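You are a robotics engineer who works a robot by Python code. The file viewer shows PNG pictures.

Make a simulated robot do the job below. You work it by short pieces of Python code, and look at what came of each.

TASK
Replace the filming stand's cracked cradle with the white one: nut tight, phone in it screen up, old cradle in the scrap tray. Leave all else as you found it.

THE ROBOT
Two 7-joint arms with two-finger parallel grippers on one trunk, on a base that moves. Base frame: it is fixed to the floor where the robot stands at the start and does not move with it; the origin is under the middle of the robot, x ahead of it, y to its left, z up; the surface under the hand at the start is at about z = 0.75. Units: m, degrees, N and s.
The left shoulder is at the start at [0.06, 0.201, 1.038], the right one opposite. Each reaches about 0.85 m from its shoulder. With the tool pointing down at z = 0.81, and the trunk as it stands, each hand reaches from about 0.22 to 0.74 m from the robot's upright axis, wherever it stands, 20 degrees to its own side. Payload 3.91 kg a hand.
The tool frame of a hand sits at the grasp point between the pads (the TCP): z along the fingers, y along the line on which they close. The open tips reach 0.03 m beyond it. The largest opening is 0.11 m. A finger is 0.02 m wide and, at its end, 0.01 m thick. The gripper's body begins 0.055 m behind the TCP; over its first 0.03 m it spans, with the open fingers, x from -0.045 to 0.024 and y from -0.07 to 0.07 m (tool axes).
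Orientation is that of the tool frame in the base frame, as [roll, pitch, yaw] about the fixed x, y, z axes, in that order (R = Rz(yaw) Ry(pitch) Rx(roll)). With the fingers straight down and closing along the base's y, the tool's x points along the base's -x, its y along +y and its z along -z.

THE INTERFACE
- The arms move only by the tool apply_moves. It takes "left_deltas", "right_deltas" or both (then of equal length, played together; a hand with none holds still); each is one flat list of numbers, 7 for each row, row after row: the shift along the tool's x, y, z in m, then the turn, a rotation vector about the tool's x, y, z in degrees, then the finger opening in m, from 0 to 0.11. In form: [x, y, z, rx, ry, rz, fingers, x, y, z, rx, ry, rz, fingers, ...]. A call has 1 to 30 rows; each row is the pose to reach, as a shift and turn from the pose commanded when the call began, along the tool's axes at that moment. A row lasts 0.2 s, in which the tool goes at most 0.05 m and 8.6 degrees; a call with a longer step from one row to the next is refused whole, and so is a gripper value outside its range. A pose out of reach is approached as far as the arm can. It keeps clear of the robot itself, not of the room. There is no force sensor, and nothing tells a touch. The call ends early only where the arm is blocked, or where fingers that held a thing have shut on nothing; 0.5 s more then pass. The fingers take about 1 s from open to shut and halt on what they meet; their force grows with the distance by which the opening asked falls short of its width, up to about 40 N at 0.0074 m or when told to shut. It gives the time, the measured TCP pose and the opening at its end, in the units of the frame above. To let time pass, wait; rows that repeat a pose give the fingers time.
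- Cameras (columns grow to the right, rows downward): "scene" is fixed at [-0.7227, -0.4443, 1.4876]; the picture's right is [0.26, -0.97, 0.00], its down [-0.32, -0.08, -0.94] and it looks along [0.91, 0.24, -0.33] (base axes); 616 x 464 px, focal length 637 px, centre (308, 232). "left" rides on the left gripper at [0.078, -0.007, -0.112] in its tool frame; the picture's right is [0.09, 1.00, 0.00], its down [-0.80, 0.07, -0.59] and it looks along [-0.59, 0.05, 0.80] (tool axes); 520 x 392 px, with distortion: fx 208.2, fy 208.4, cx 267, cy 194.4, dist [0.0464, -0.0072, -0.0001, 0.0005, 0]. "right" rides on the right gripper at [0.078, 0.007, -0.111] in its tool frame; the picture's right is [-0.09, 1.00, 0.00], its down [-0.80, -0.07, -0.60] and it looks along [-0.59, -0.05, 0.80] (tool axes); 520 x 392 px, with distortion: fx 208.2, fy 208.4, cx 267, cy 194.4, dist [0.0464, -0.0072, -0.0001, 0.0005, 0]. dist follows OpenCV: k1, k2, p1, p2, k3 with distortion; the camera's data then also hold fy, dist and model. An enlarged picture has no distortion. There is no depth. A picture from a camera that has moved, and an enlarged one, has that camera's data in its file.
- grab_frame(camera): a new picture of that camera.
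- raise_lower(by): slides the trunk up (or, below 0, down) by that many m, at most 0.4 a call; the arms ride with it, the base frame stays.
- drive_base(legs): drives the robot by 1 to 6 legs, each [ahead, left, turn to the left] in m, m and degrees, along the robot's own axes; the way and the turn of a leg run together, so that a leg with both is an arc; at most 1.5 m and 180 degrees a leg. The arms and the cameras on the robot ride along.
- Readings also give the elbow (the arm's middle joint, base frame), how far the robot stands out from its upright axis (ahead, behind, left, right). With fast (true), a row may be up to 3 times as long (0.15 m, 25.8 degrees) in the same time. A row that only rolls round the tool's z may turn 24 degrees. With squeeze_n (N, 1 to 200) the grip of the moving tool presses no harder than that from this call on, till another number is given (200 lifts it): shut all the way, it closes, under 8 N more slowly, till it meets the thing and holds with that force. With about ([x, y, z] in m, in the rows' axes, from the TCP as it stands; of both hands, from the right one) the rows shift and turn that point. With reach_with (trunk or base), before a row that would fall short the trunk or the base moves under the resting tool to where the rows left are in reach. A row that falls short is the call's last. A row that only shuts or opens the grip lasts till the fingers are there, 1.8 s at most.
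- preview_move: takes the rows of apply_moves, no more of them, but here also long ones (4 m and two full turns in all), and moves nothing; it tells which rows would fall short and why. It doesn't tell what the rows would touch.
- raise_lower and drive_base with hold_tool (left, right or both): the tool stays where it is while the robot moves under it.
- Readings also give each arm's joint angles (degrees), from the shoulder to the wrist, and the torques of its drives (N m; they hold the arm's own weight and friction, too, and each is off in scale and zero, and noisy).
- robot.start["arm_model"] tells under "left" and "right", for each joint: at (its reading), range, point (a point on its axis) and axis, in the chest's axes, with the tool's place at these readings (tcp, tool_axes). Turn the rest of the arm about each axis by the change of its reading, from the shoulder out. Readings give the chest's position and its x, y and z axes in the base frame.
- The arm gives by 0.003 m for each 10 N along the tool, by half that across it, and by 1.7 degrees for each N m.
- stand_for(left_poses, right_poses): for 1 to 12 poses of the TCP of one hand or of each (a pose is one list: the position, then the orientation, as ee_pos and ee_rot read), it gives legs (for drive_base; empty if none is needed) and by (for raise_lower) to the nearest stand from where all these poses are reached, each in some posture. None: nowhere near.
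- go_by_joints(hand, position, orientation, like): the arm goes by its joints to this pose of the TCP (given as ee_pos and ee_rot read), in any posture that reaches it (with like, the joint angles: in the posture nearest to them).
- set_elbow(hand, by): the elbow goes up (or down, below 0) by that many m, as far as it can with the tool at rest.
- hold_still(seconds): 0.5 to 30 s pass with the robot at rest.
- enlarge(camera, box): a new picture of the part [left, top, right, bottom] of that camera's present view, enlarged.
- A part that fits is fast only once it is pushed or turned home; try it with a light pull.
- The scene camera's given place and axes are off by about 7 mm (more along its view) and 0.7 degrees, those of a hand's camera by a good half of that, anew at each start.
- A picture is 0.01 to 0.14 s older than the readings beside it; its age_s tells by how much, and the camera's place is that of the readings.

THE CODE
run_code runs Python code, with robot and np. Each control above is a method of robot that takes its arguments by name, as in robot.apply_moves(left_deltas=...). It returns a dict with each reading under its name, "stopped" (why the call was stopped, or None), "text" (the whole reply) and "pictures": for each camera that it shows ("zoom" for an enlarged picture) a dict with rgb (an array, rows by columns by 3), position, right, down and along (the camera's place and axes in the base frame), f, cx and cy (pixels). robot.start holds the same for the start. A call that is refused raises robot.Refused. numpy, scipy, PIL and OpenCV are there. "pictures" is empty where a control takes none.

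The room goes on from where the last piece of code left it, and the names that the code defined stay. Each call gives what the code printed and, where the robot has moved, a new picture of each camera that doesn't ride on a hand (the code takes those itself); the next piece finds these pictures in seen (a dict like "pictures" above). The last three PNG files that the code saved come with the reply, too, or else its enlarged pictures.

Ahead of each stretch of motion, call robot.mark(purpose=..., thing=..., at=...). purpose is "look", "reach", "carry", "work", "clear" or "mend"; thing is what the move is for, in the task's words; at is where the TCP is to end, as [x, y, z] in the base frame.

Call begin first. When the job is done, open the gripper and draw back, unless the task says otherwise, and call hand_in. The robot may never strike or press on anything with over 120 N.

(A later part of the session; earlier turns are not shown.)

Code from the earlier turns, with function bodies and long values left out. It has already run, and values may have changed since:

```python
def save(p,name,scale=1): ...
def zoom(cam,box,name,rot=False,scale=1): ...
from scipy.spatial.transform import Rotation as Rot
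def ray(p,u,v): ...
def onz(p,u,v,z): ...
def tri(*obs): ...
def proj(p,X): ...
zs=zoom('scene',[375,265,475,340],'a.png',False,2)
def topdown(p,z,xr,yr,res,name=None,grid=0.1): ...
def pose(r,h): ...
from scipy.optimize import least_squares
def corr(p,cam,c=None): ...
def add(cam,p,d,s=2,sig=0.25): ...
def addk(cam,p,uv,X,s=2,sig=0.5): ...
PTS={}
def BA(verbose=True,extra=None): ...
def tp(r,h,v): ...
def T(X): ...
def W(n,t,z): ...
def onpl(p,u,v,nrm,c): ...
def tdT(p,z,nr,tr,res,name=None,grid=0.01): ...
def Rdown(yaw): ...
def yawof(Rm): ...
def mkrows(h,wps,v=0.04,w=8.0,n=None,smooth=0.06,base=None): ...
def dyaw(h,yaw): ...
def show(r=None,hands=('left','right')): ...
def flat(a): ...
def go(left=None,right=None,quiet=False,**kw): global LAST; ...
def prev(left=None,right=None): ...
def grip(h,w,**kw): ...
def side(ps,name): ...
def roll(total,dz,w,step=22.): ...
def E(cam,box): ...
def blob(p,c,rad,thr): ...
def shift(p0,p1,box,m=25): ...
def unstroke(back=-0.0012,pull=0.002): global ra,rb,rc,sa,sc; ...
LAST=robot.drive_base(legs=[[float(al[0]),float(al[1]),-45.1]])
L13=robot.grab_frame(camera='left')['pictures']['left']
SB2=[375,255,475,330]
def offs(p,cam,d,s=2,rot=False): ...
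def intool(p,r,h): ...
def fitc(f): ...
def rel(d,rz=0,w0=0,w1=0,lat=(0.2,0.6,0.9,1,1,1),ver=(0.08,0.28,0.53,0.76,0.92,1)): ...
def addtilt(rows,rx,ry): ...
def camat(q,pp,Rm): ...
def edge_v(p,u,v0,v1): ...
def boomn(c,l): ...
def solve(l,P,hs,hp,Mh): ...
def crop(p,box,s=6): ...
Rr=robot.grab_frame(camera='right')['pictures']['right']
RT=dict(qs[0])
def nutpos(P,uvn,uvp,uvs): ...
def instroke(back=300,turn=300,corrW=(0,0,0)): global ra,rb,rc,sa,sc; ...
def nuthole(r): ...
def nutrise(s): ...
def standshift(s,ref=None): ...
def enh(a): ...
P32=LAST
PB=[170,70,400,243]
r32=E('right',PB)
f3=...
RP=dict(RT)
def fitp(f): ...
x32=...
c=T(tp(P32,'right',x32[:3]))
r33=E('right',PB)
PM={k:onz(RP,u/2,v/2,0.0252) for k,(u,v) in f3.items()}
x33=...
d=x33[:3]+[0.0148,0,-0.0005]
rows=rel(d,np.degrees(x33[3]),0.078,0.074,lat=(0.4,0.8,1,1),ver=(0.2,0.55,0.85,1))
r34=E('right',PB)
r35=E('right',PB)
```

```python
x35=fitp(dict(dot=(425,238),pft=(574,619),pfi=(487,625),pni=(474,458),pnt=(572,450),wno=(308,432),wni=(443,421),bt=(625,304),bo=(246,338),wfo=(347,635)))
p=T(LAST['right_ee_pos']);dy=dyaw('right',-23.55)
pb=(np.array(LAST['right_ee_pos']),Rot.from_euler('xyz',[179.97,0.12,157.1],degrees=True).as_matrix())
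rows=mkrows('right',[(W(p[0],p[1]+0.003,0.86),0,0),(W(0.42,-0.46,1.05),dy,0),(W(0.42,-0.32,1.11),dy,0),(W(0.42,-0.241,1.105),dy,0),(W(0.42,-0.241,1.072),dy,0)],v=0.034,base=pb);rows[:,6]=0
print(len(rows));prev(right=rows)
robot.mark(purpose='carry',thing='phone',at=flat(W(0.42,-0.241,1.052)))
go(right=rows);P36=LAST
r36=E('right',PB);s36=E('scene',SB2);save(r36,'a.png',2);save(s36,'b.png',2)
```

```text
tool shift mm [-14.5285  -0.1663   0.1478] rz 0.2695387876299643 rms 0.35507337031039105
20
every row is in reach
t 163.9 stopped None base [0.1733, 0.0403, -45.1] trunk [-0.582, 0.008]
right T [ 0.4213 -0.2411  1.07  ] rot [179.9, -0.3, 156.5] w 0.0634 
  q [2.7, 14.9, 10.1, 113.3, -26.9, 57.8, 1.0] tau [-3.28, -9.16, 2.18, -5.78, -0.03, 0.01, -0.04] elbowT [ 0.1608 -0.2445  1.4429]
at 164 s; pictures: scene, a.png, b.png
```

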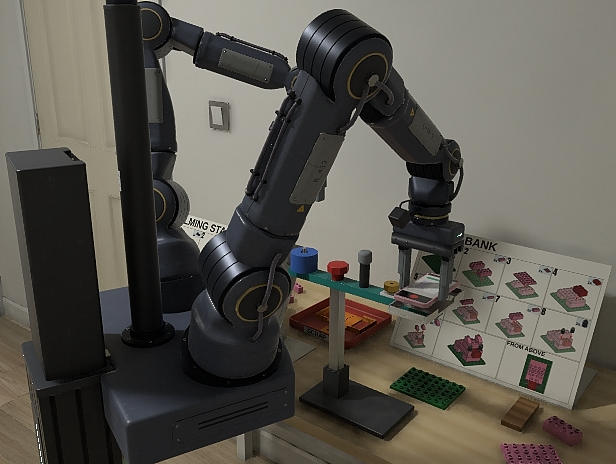

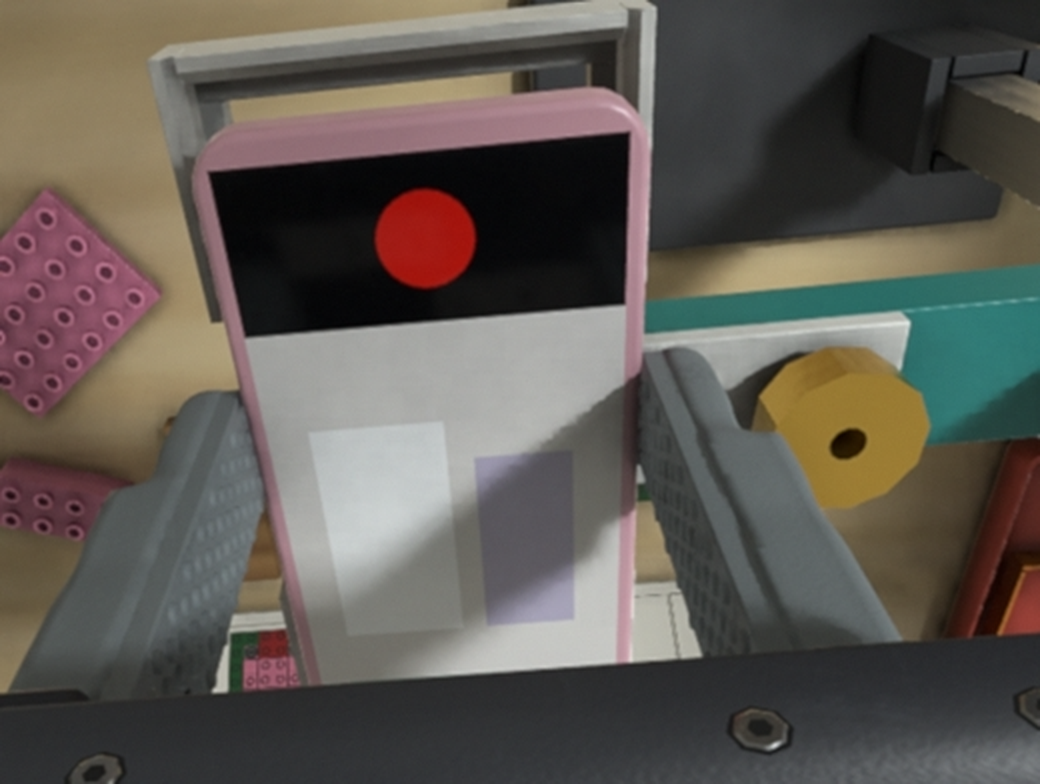

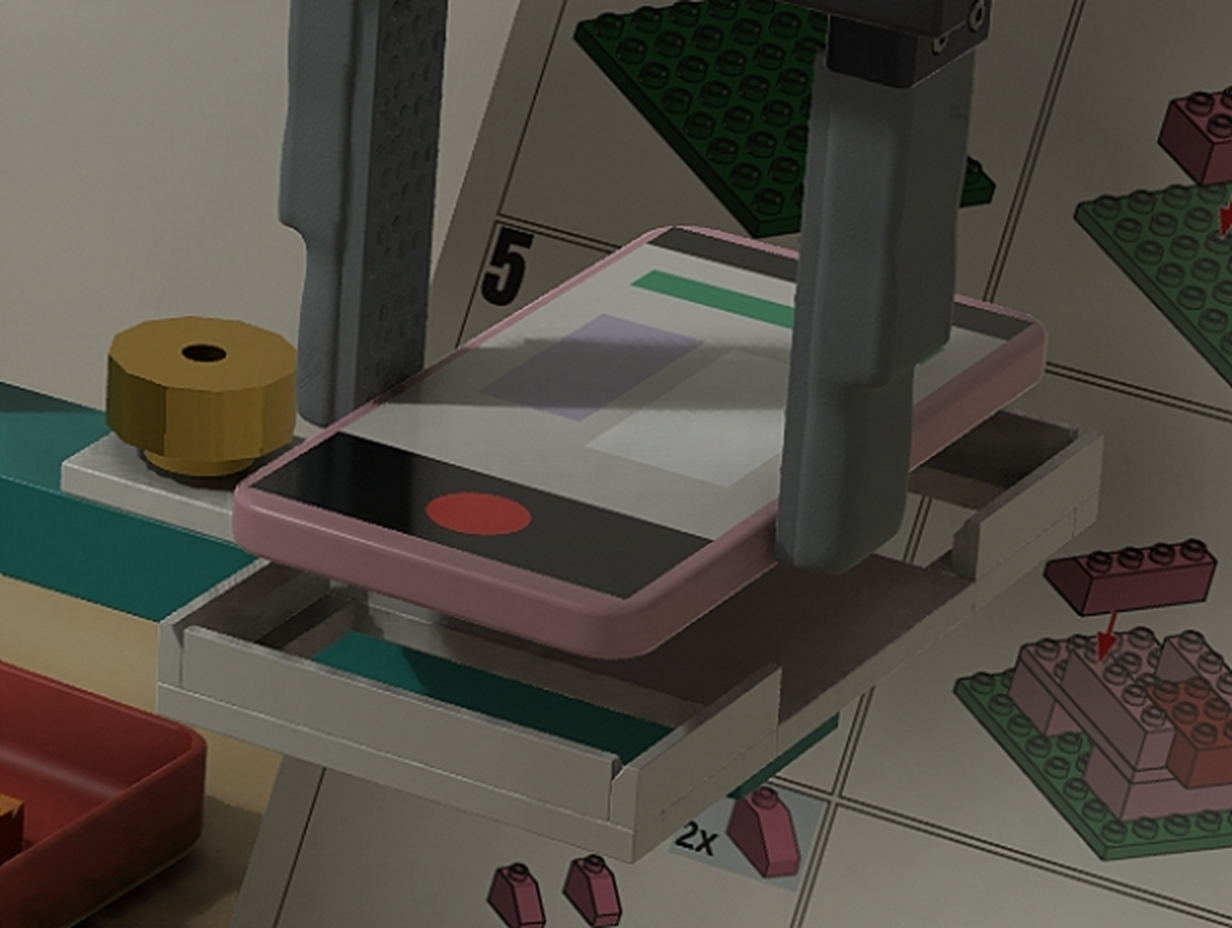

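```python
pp,Rm=pose(P36,'right');c36=camat(RP,pp,Rm);sc36=corr(s36,'scene')
pairs=dict(cnt=((656,6),(159,623)),cno=((149,60),(637,769)),nut=((848,442),(203.5,352.5)),dot=((425,238),(478,513)),bt=((625,304),(340,432)),bo=((246,338),(713,540)),st=((629,131),(250,486)),so=((209,172),(630,599)),wni=((443,421),(585,446)),pni=((474,458),(580,421)),pft=((574,619),(603,314)))
Q={}
for k,(a,b) in pairs.items():
    X,e=tri((c36,a[0]/2,a[1]/2),(sc36,b[0]/2,b[1]/2));Q[k]=T(X);print(k,Q[k],e*1000)
mid=(Q['cnt']+Q['cno'])/2
print('dot from near edge',Q['dot']-mid,'orig',T(PTS['dot']-PTS['cnt']),'len',np.linalg.norm(PTS['cft']-PTS['cnt']))
ang=lambda v:np.degrees(np.arctan2(v[1],v[0]))
print('cradle',ang(Q['cnt']-Q['cno'])-90,'phone',ang(Q['st']-Q['so'])-90,ang(Q['bt']-Q['bo'])-90)
fo=T(onz(sc36,1103/2,432/2,Q['cno'][2]));print(fo,ang(fo-Q['cno']))
pf=T(onz(sc36,1036/2,321/2,Q['so'][2]));print(pf,ang(pf-Q['so']))
pf=T(onz(sc36,672/2,228/2,Q['st'][2]));print(pf,ang(pf-Q['st']))
```

```text
cnt [ 0.3642 -0.2057  1.0299] [0.9531 0.9531]
cno [ 0.3634 -0.2776  1.0308] [0.2138 0.2138]
nut [ 0.4324 -0.1724  1.0376] [1.2037 1.2037]
dot [ 0.3866 -0.2406  1.0485] [0.5499 0.5499]
bt [ 0.3992 -0.2127  1.0482] [0.8695 0.8695]
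bo [ 0.3987 -0.2691  1.0483] [0.0867 0.0867]
st [ 0.3757 -0.2122  1.0481] [0.9962 0.9962]
so [ 0.3753 -0.2688  1.0482] [0.0443 0.0443]
wni [ 0.4152 -0.2414  1.0485] [0.3247 0.3247]
pni [ 0.4222 -0.237   1.0487] [0.4507 0.4507]
pft [ 0.4573 -0.222   1.049 ] [0.4126 0.4126]
dot from near edge [0.0228 0.001  0.0182] orig [ 0.0209 -0.037  -0.0001] len 0.13984739756286557
cradle -0.6515976573726618 phone -0.4142679002191727 -0.4757027461874799
[ 0.5019 -0.2797  1.0308] -0.8510858025406431
[ 0.4949 -0.271   1.0482] -1.0414281683191187
[ 0.4935 -0.2139  1.0481] -0.816509930182262
at 164 s; pictures: none, as the robot has not moved
```

```python
d=Rm.T@W(-0.0019,-0.0010,-0.0178)
go(right=rel(d,0,0,0,lat=(0.4,0.85,1,1,1,1),ver=(0.1,0.3,0.52,0.73,0.9,1)));P37=LAST
r37=E('right',PB);s37=E('scene',SB2);save(r37,'a.png',2);save(s37,'b.png',2)
print(shift(s36,s37,(70,340,330,440),10))
```

```text
t 165.9 stopped None base [0.1733, 0.0403, -45.1] trunk [-0.582, 0.008]
right T [ 0.4185 -0.241   1.052 ] rot [-179.9, -0.1, 156.5] w 0.0634 
  q [3.2, 16.4, 9.3, 115.1, -28.3, 54.3, 1.7] tau [-3.38, -8.85, 2.19, -4.51, 0.13, 0.04, -0.01] elbowT [ 0.1648 -0.2465  1.4399]
[ 0.4857 -0.3432  0.8796]
at 166 s; pictures: scene, a.png, b.png
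```

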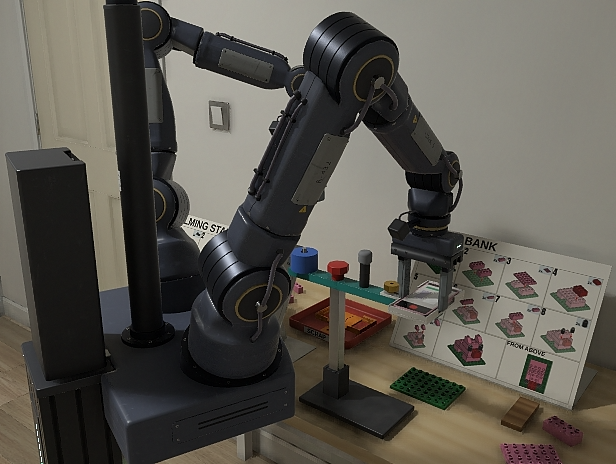

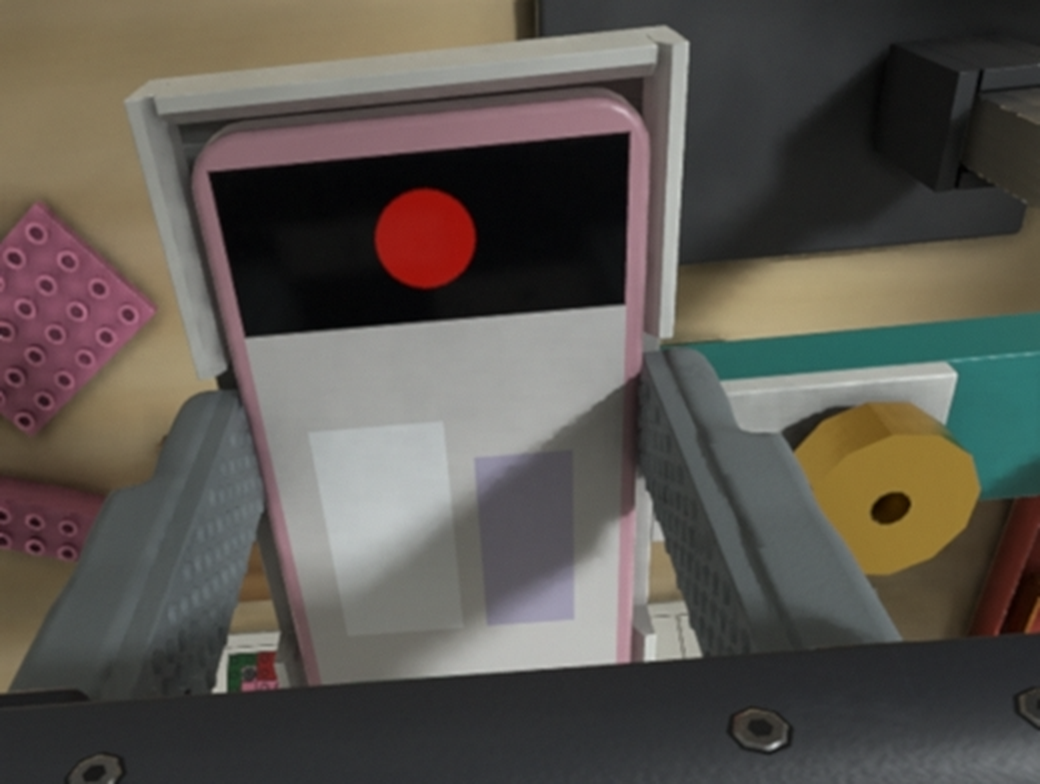

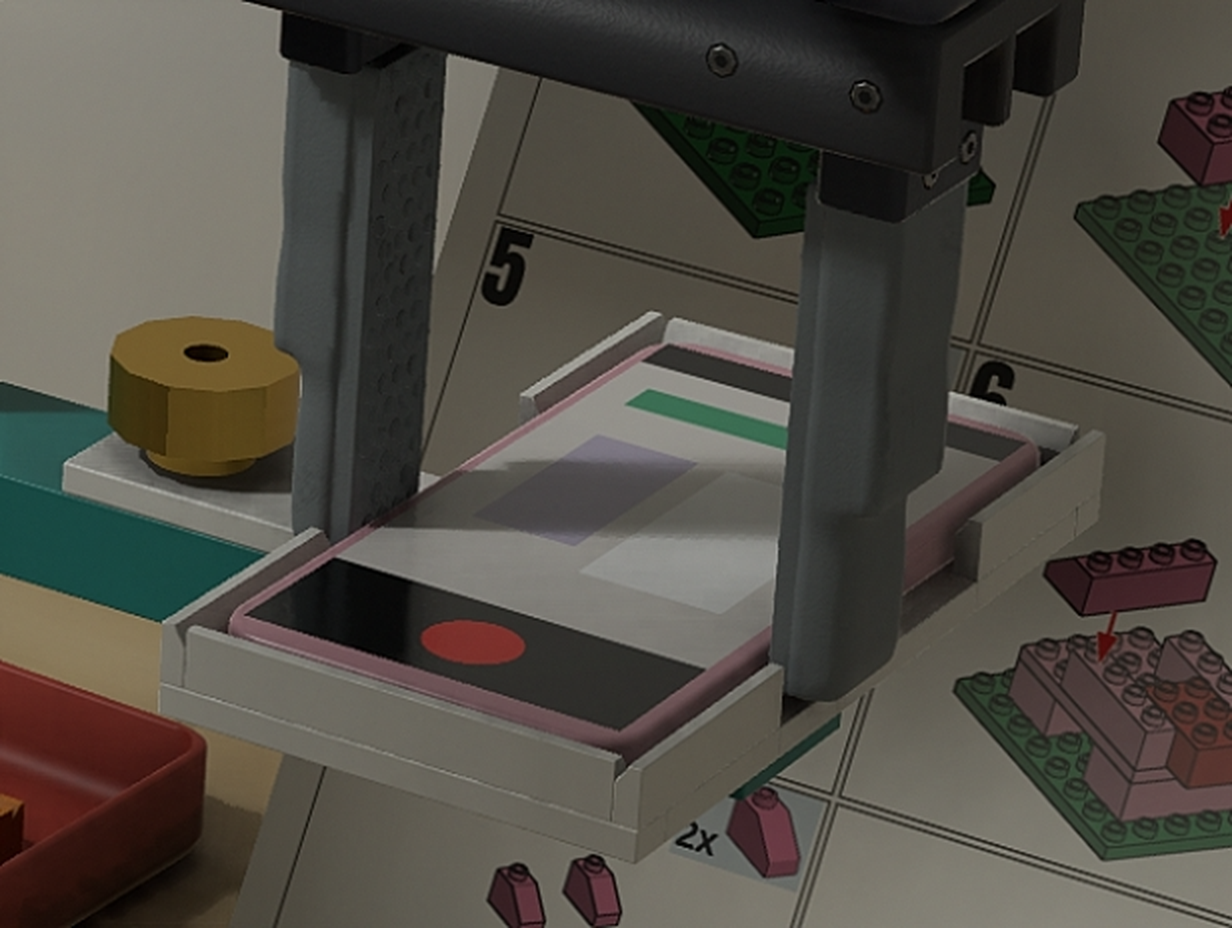

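```python
d=Rm.T@W(0.0002,-0.0015,-0.0018)
go(right=np.array([np.r_[d*0.5,0,0,0,0],np.r_[d,0,0,0,0]]))
robot.mark(purpose='clear',thing='phone',at=flat(W(0.38,-0.31,1.2)))
grip('right',0.072)
r38=E('right',PB);s38=E('scene',SB2);save(r38,'a.png',2);save(s38,'b.png',2)
```

```text
t 166.5 stopped None base [0.1733, 0.0403, -45.1] trunk [-0.582, 0.008]
right T [ 0.4188 -0.2431  1.0517] rot [179.7, -0.1, 156.7] w 0.0634 
  q [3.6, 16.6, 9.2, 114.9, -28.0, 54.2, 1.0] tau [-3.13, -7.54, 2.37, -4.64, 0.11, 0.15, 0.02] elbowT [ 0.1676 -0.2461  1.442 ]
t 167.3 stopped None base [0.1733, 0.0403, -45.1] trunk [-0.582, 0.008]
right T [ 0.4194 -0.242   1.0502] rot [179.9, -0.2, 156.6] w 0.0723 
  q [3.5, 16.7, 9.1, 115.0, -28.2, 54.0, 1.4] tau [-4.05, -9.04, 2.0, -4.57, -0.1, -0.02, 0.04] elbowT [ 0.1676 -0.2461  1.442 ]
at 167 s; pictures: scene, a.png, b.png
```

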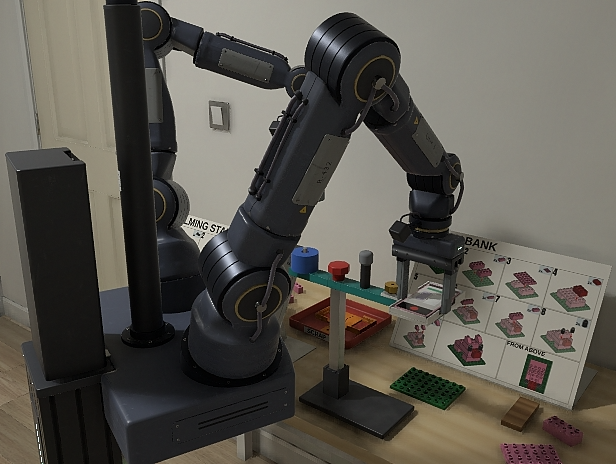

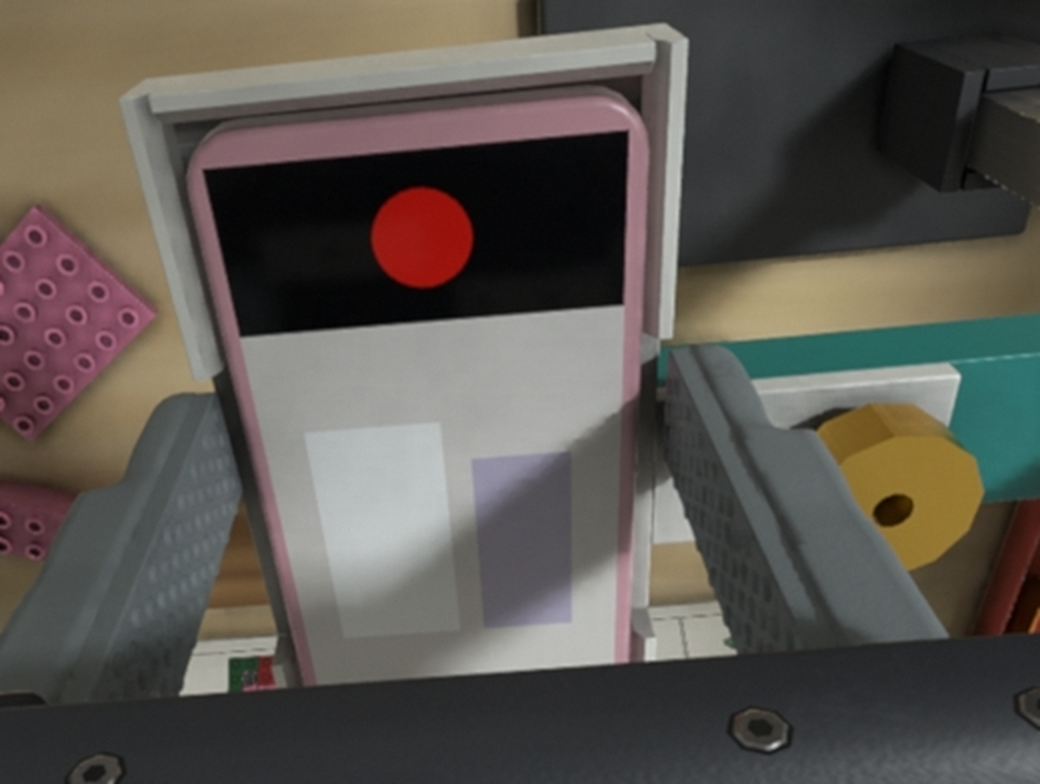

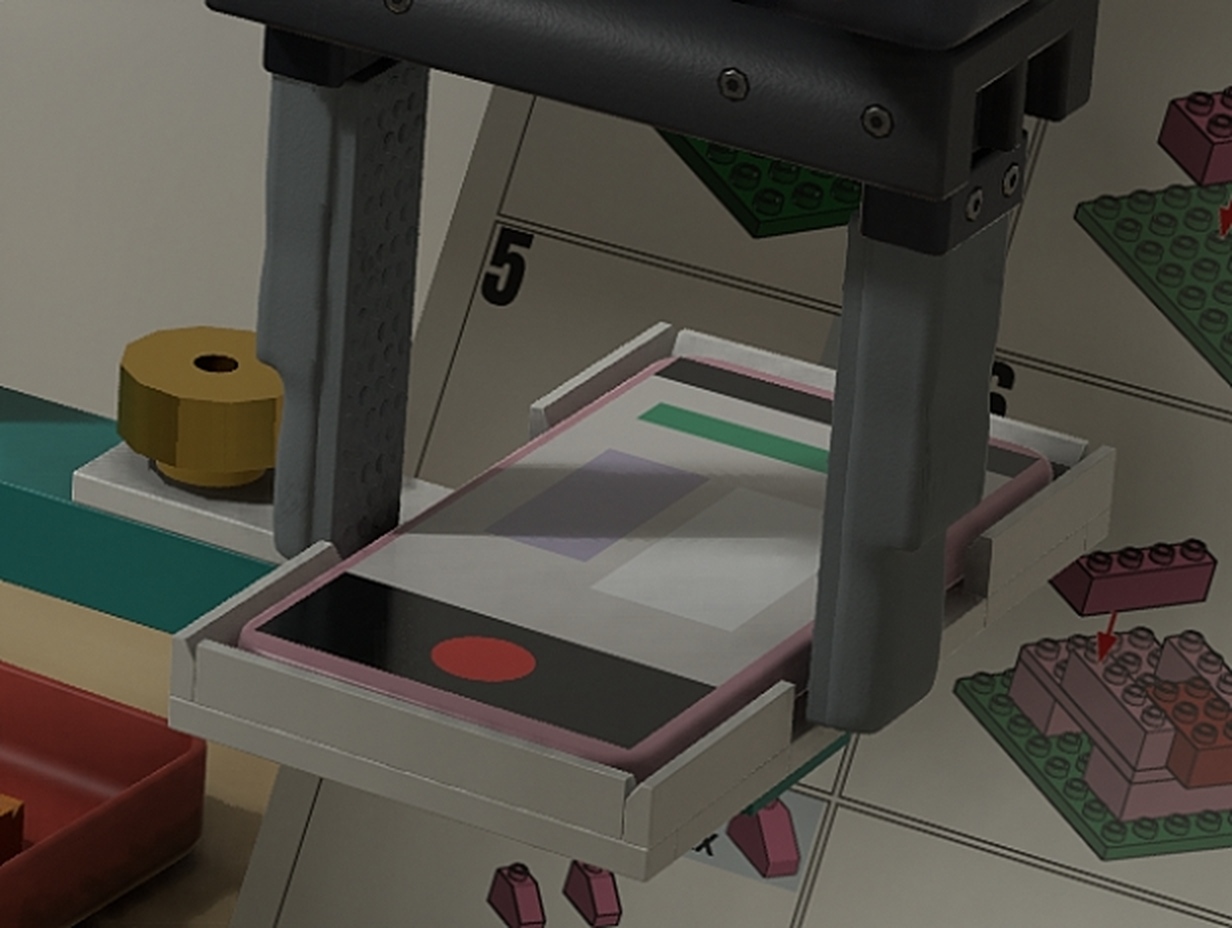

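```python
p=T(LAST['right_ee_pos'])
rows=mkrows('right',[(W(p[0],p[1],1.11),0,0.072),(W(0.40,-0.31,1.21),0,0.10)],v=0.032)
go(right=rows)
Rf=robot.grab_frame(camera='right')['pictures']['right'];Lf=robot.grab_frame(camera='left')['pictures']['left']
side([Lf,Rf],'a.png')
sf=E('scene',[375,265,475,340]);side([zs,sf],'b.png')
save(E('scene',[270,215,616,464]),'c.png',2)
```

```text
t 169.7 stopped None base [0.1733, 0.0403, -45.1] trunk [-0.582, 0.008]
right T [ 0.3997 -0.3109  1.211 ] rot [180.0, 0.2, 156.5] w 0.1004 
  q [5.6, 4.5, 8.8, 94.1, -21.0, 82.8, -15.7] tau [-2.9, -7.73, 2.09, -6.06, -0.04, -0.01, -0.01] elbowT [ 0.1013 -0.2198  1.4536]
at 170 s; pictures: scene, a.png, b.png, c.png
```

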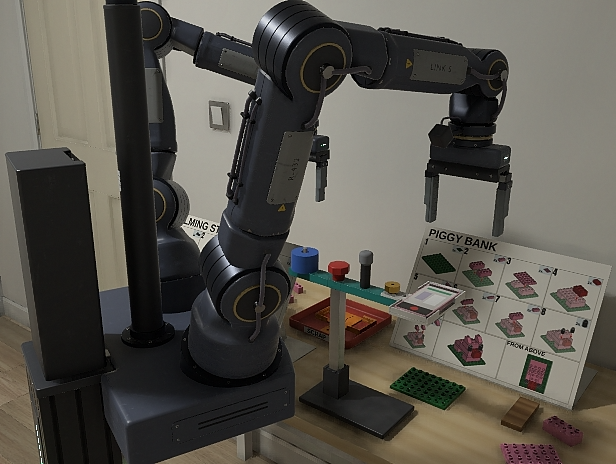

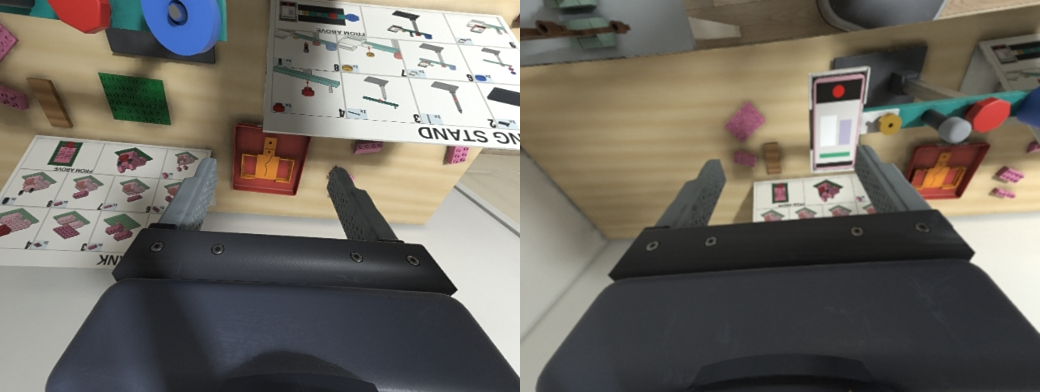

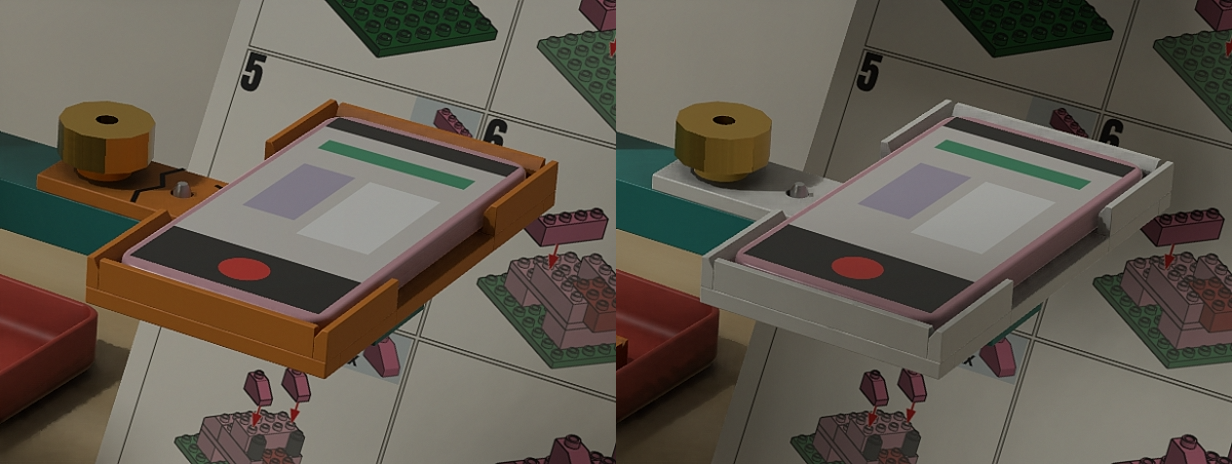

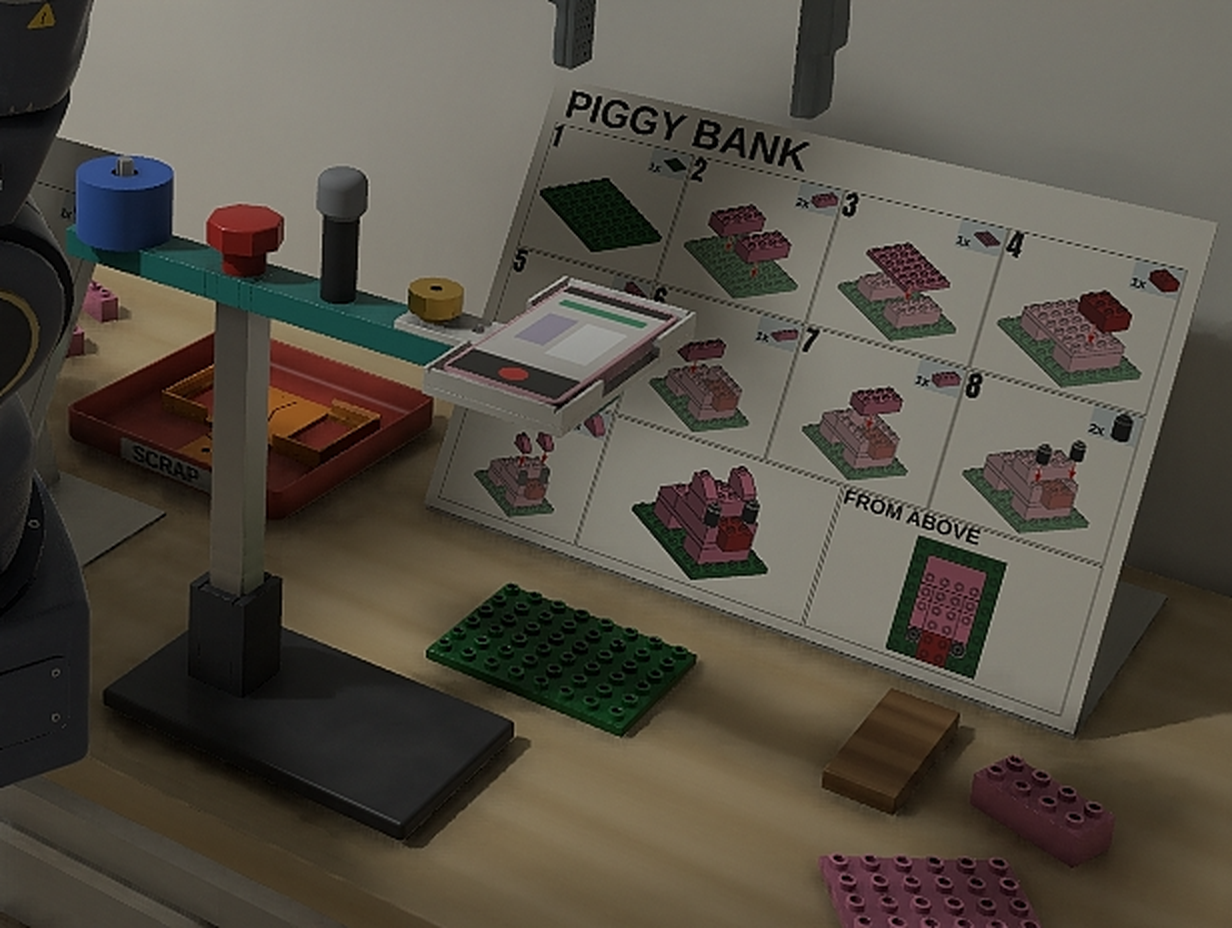

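Request:
hand_in()

```text
Handed in.
```

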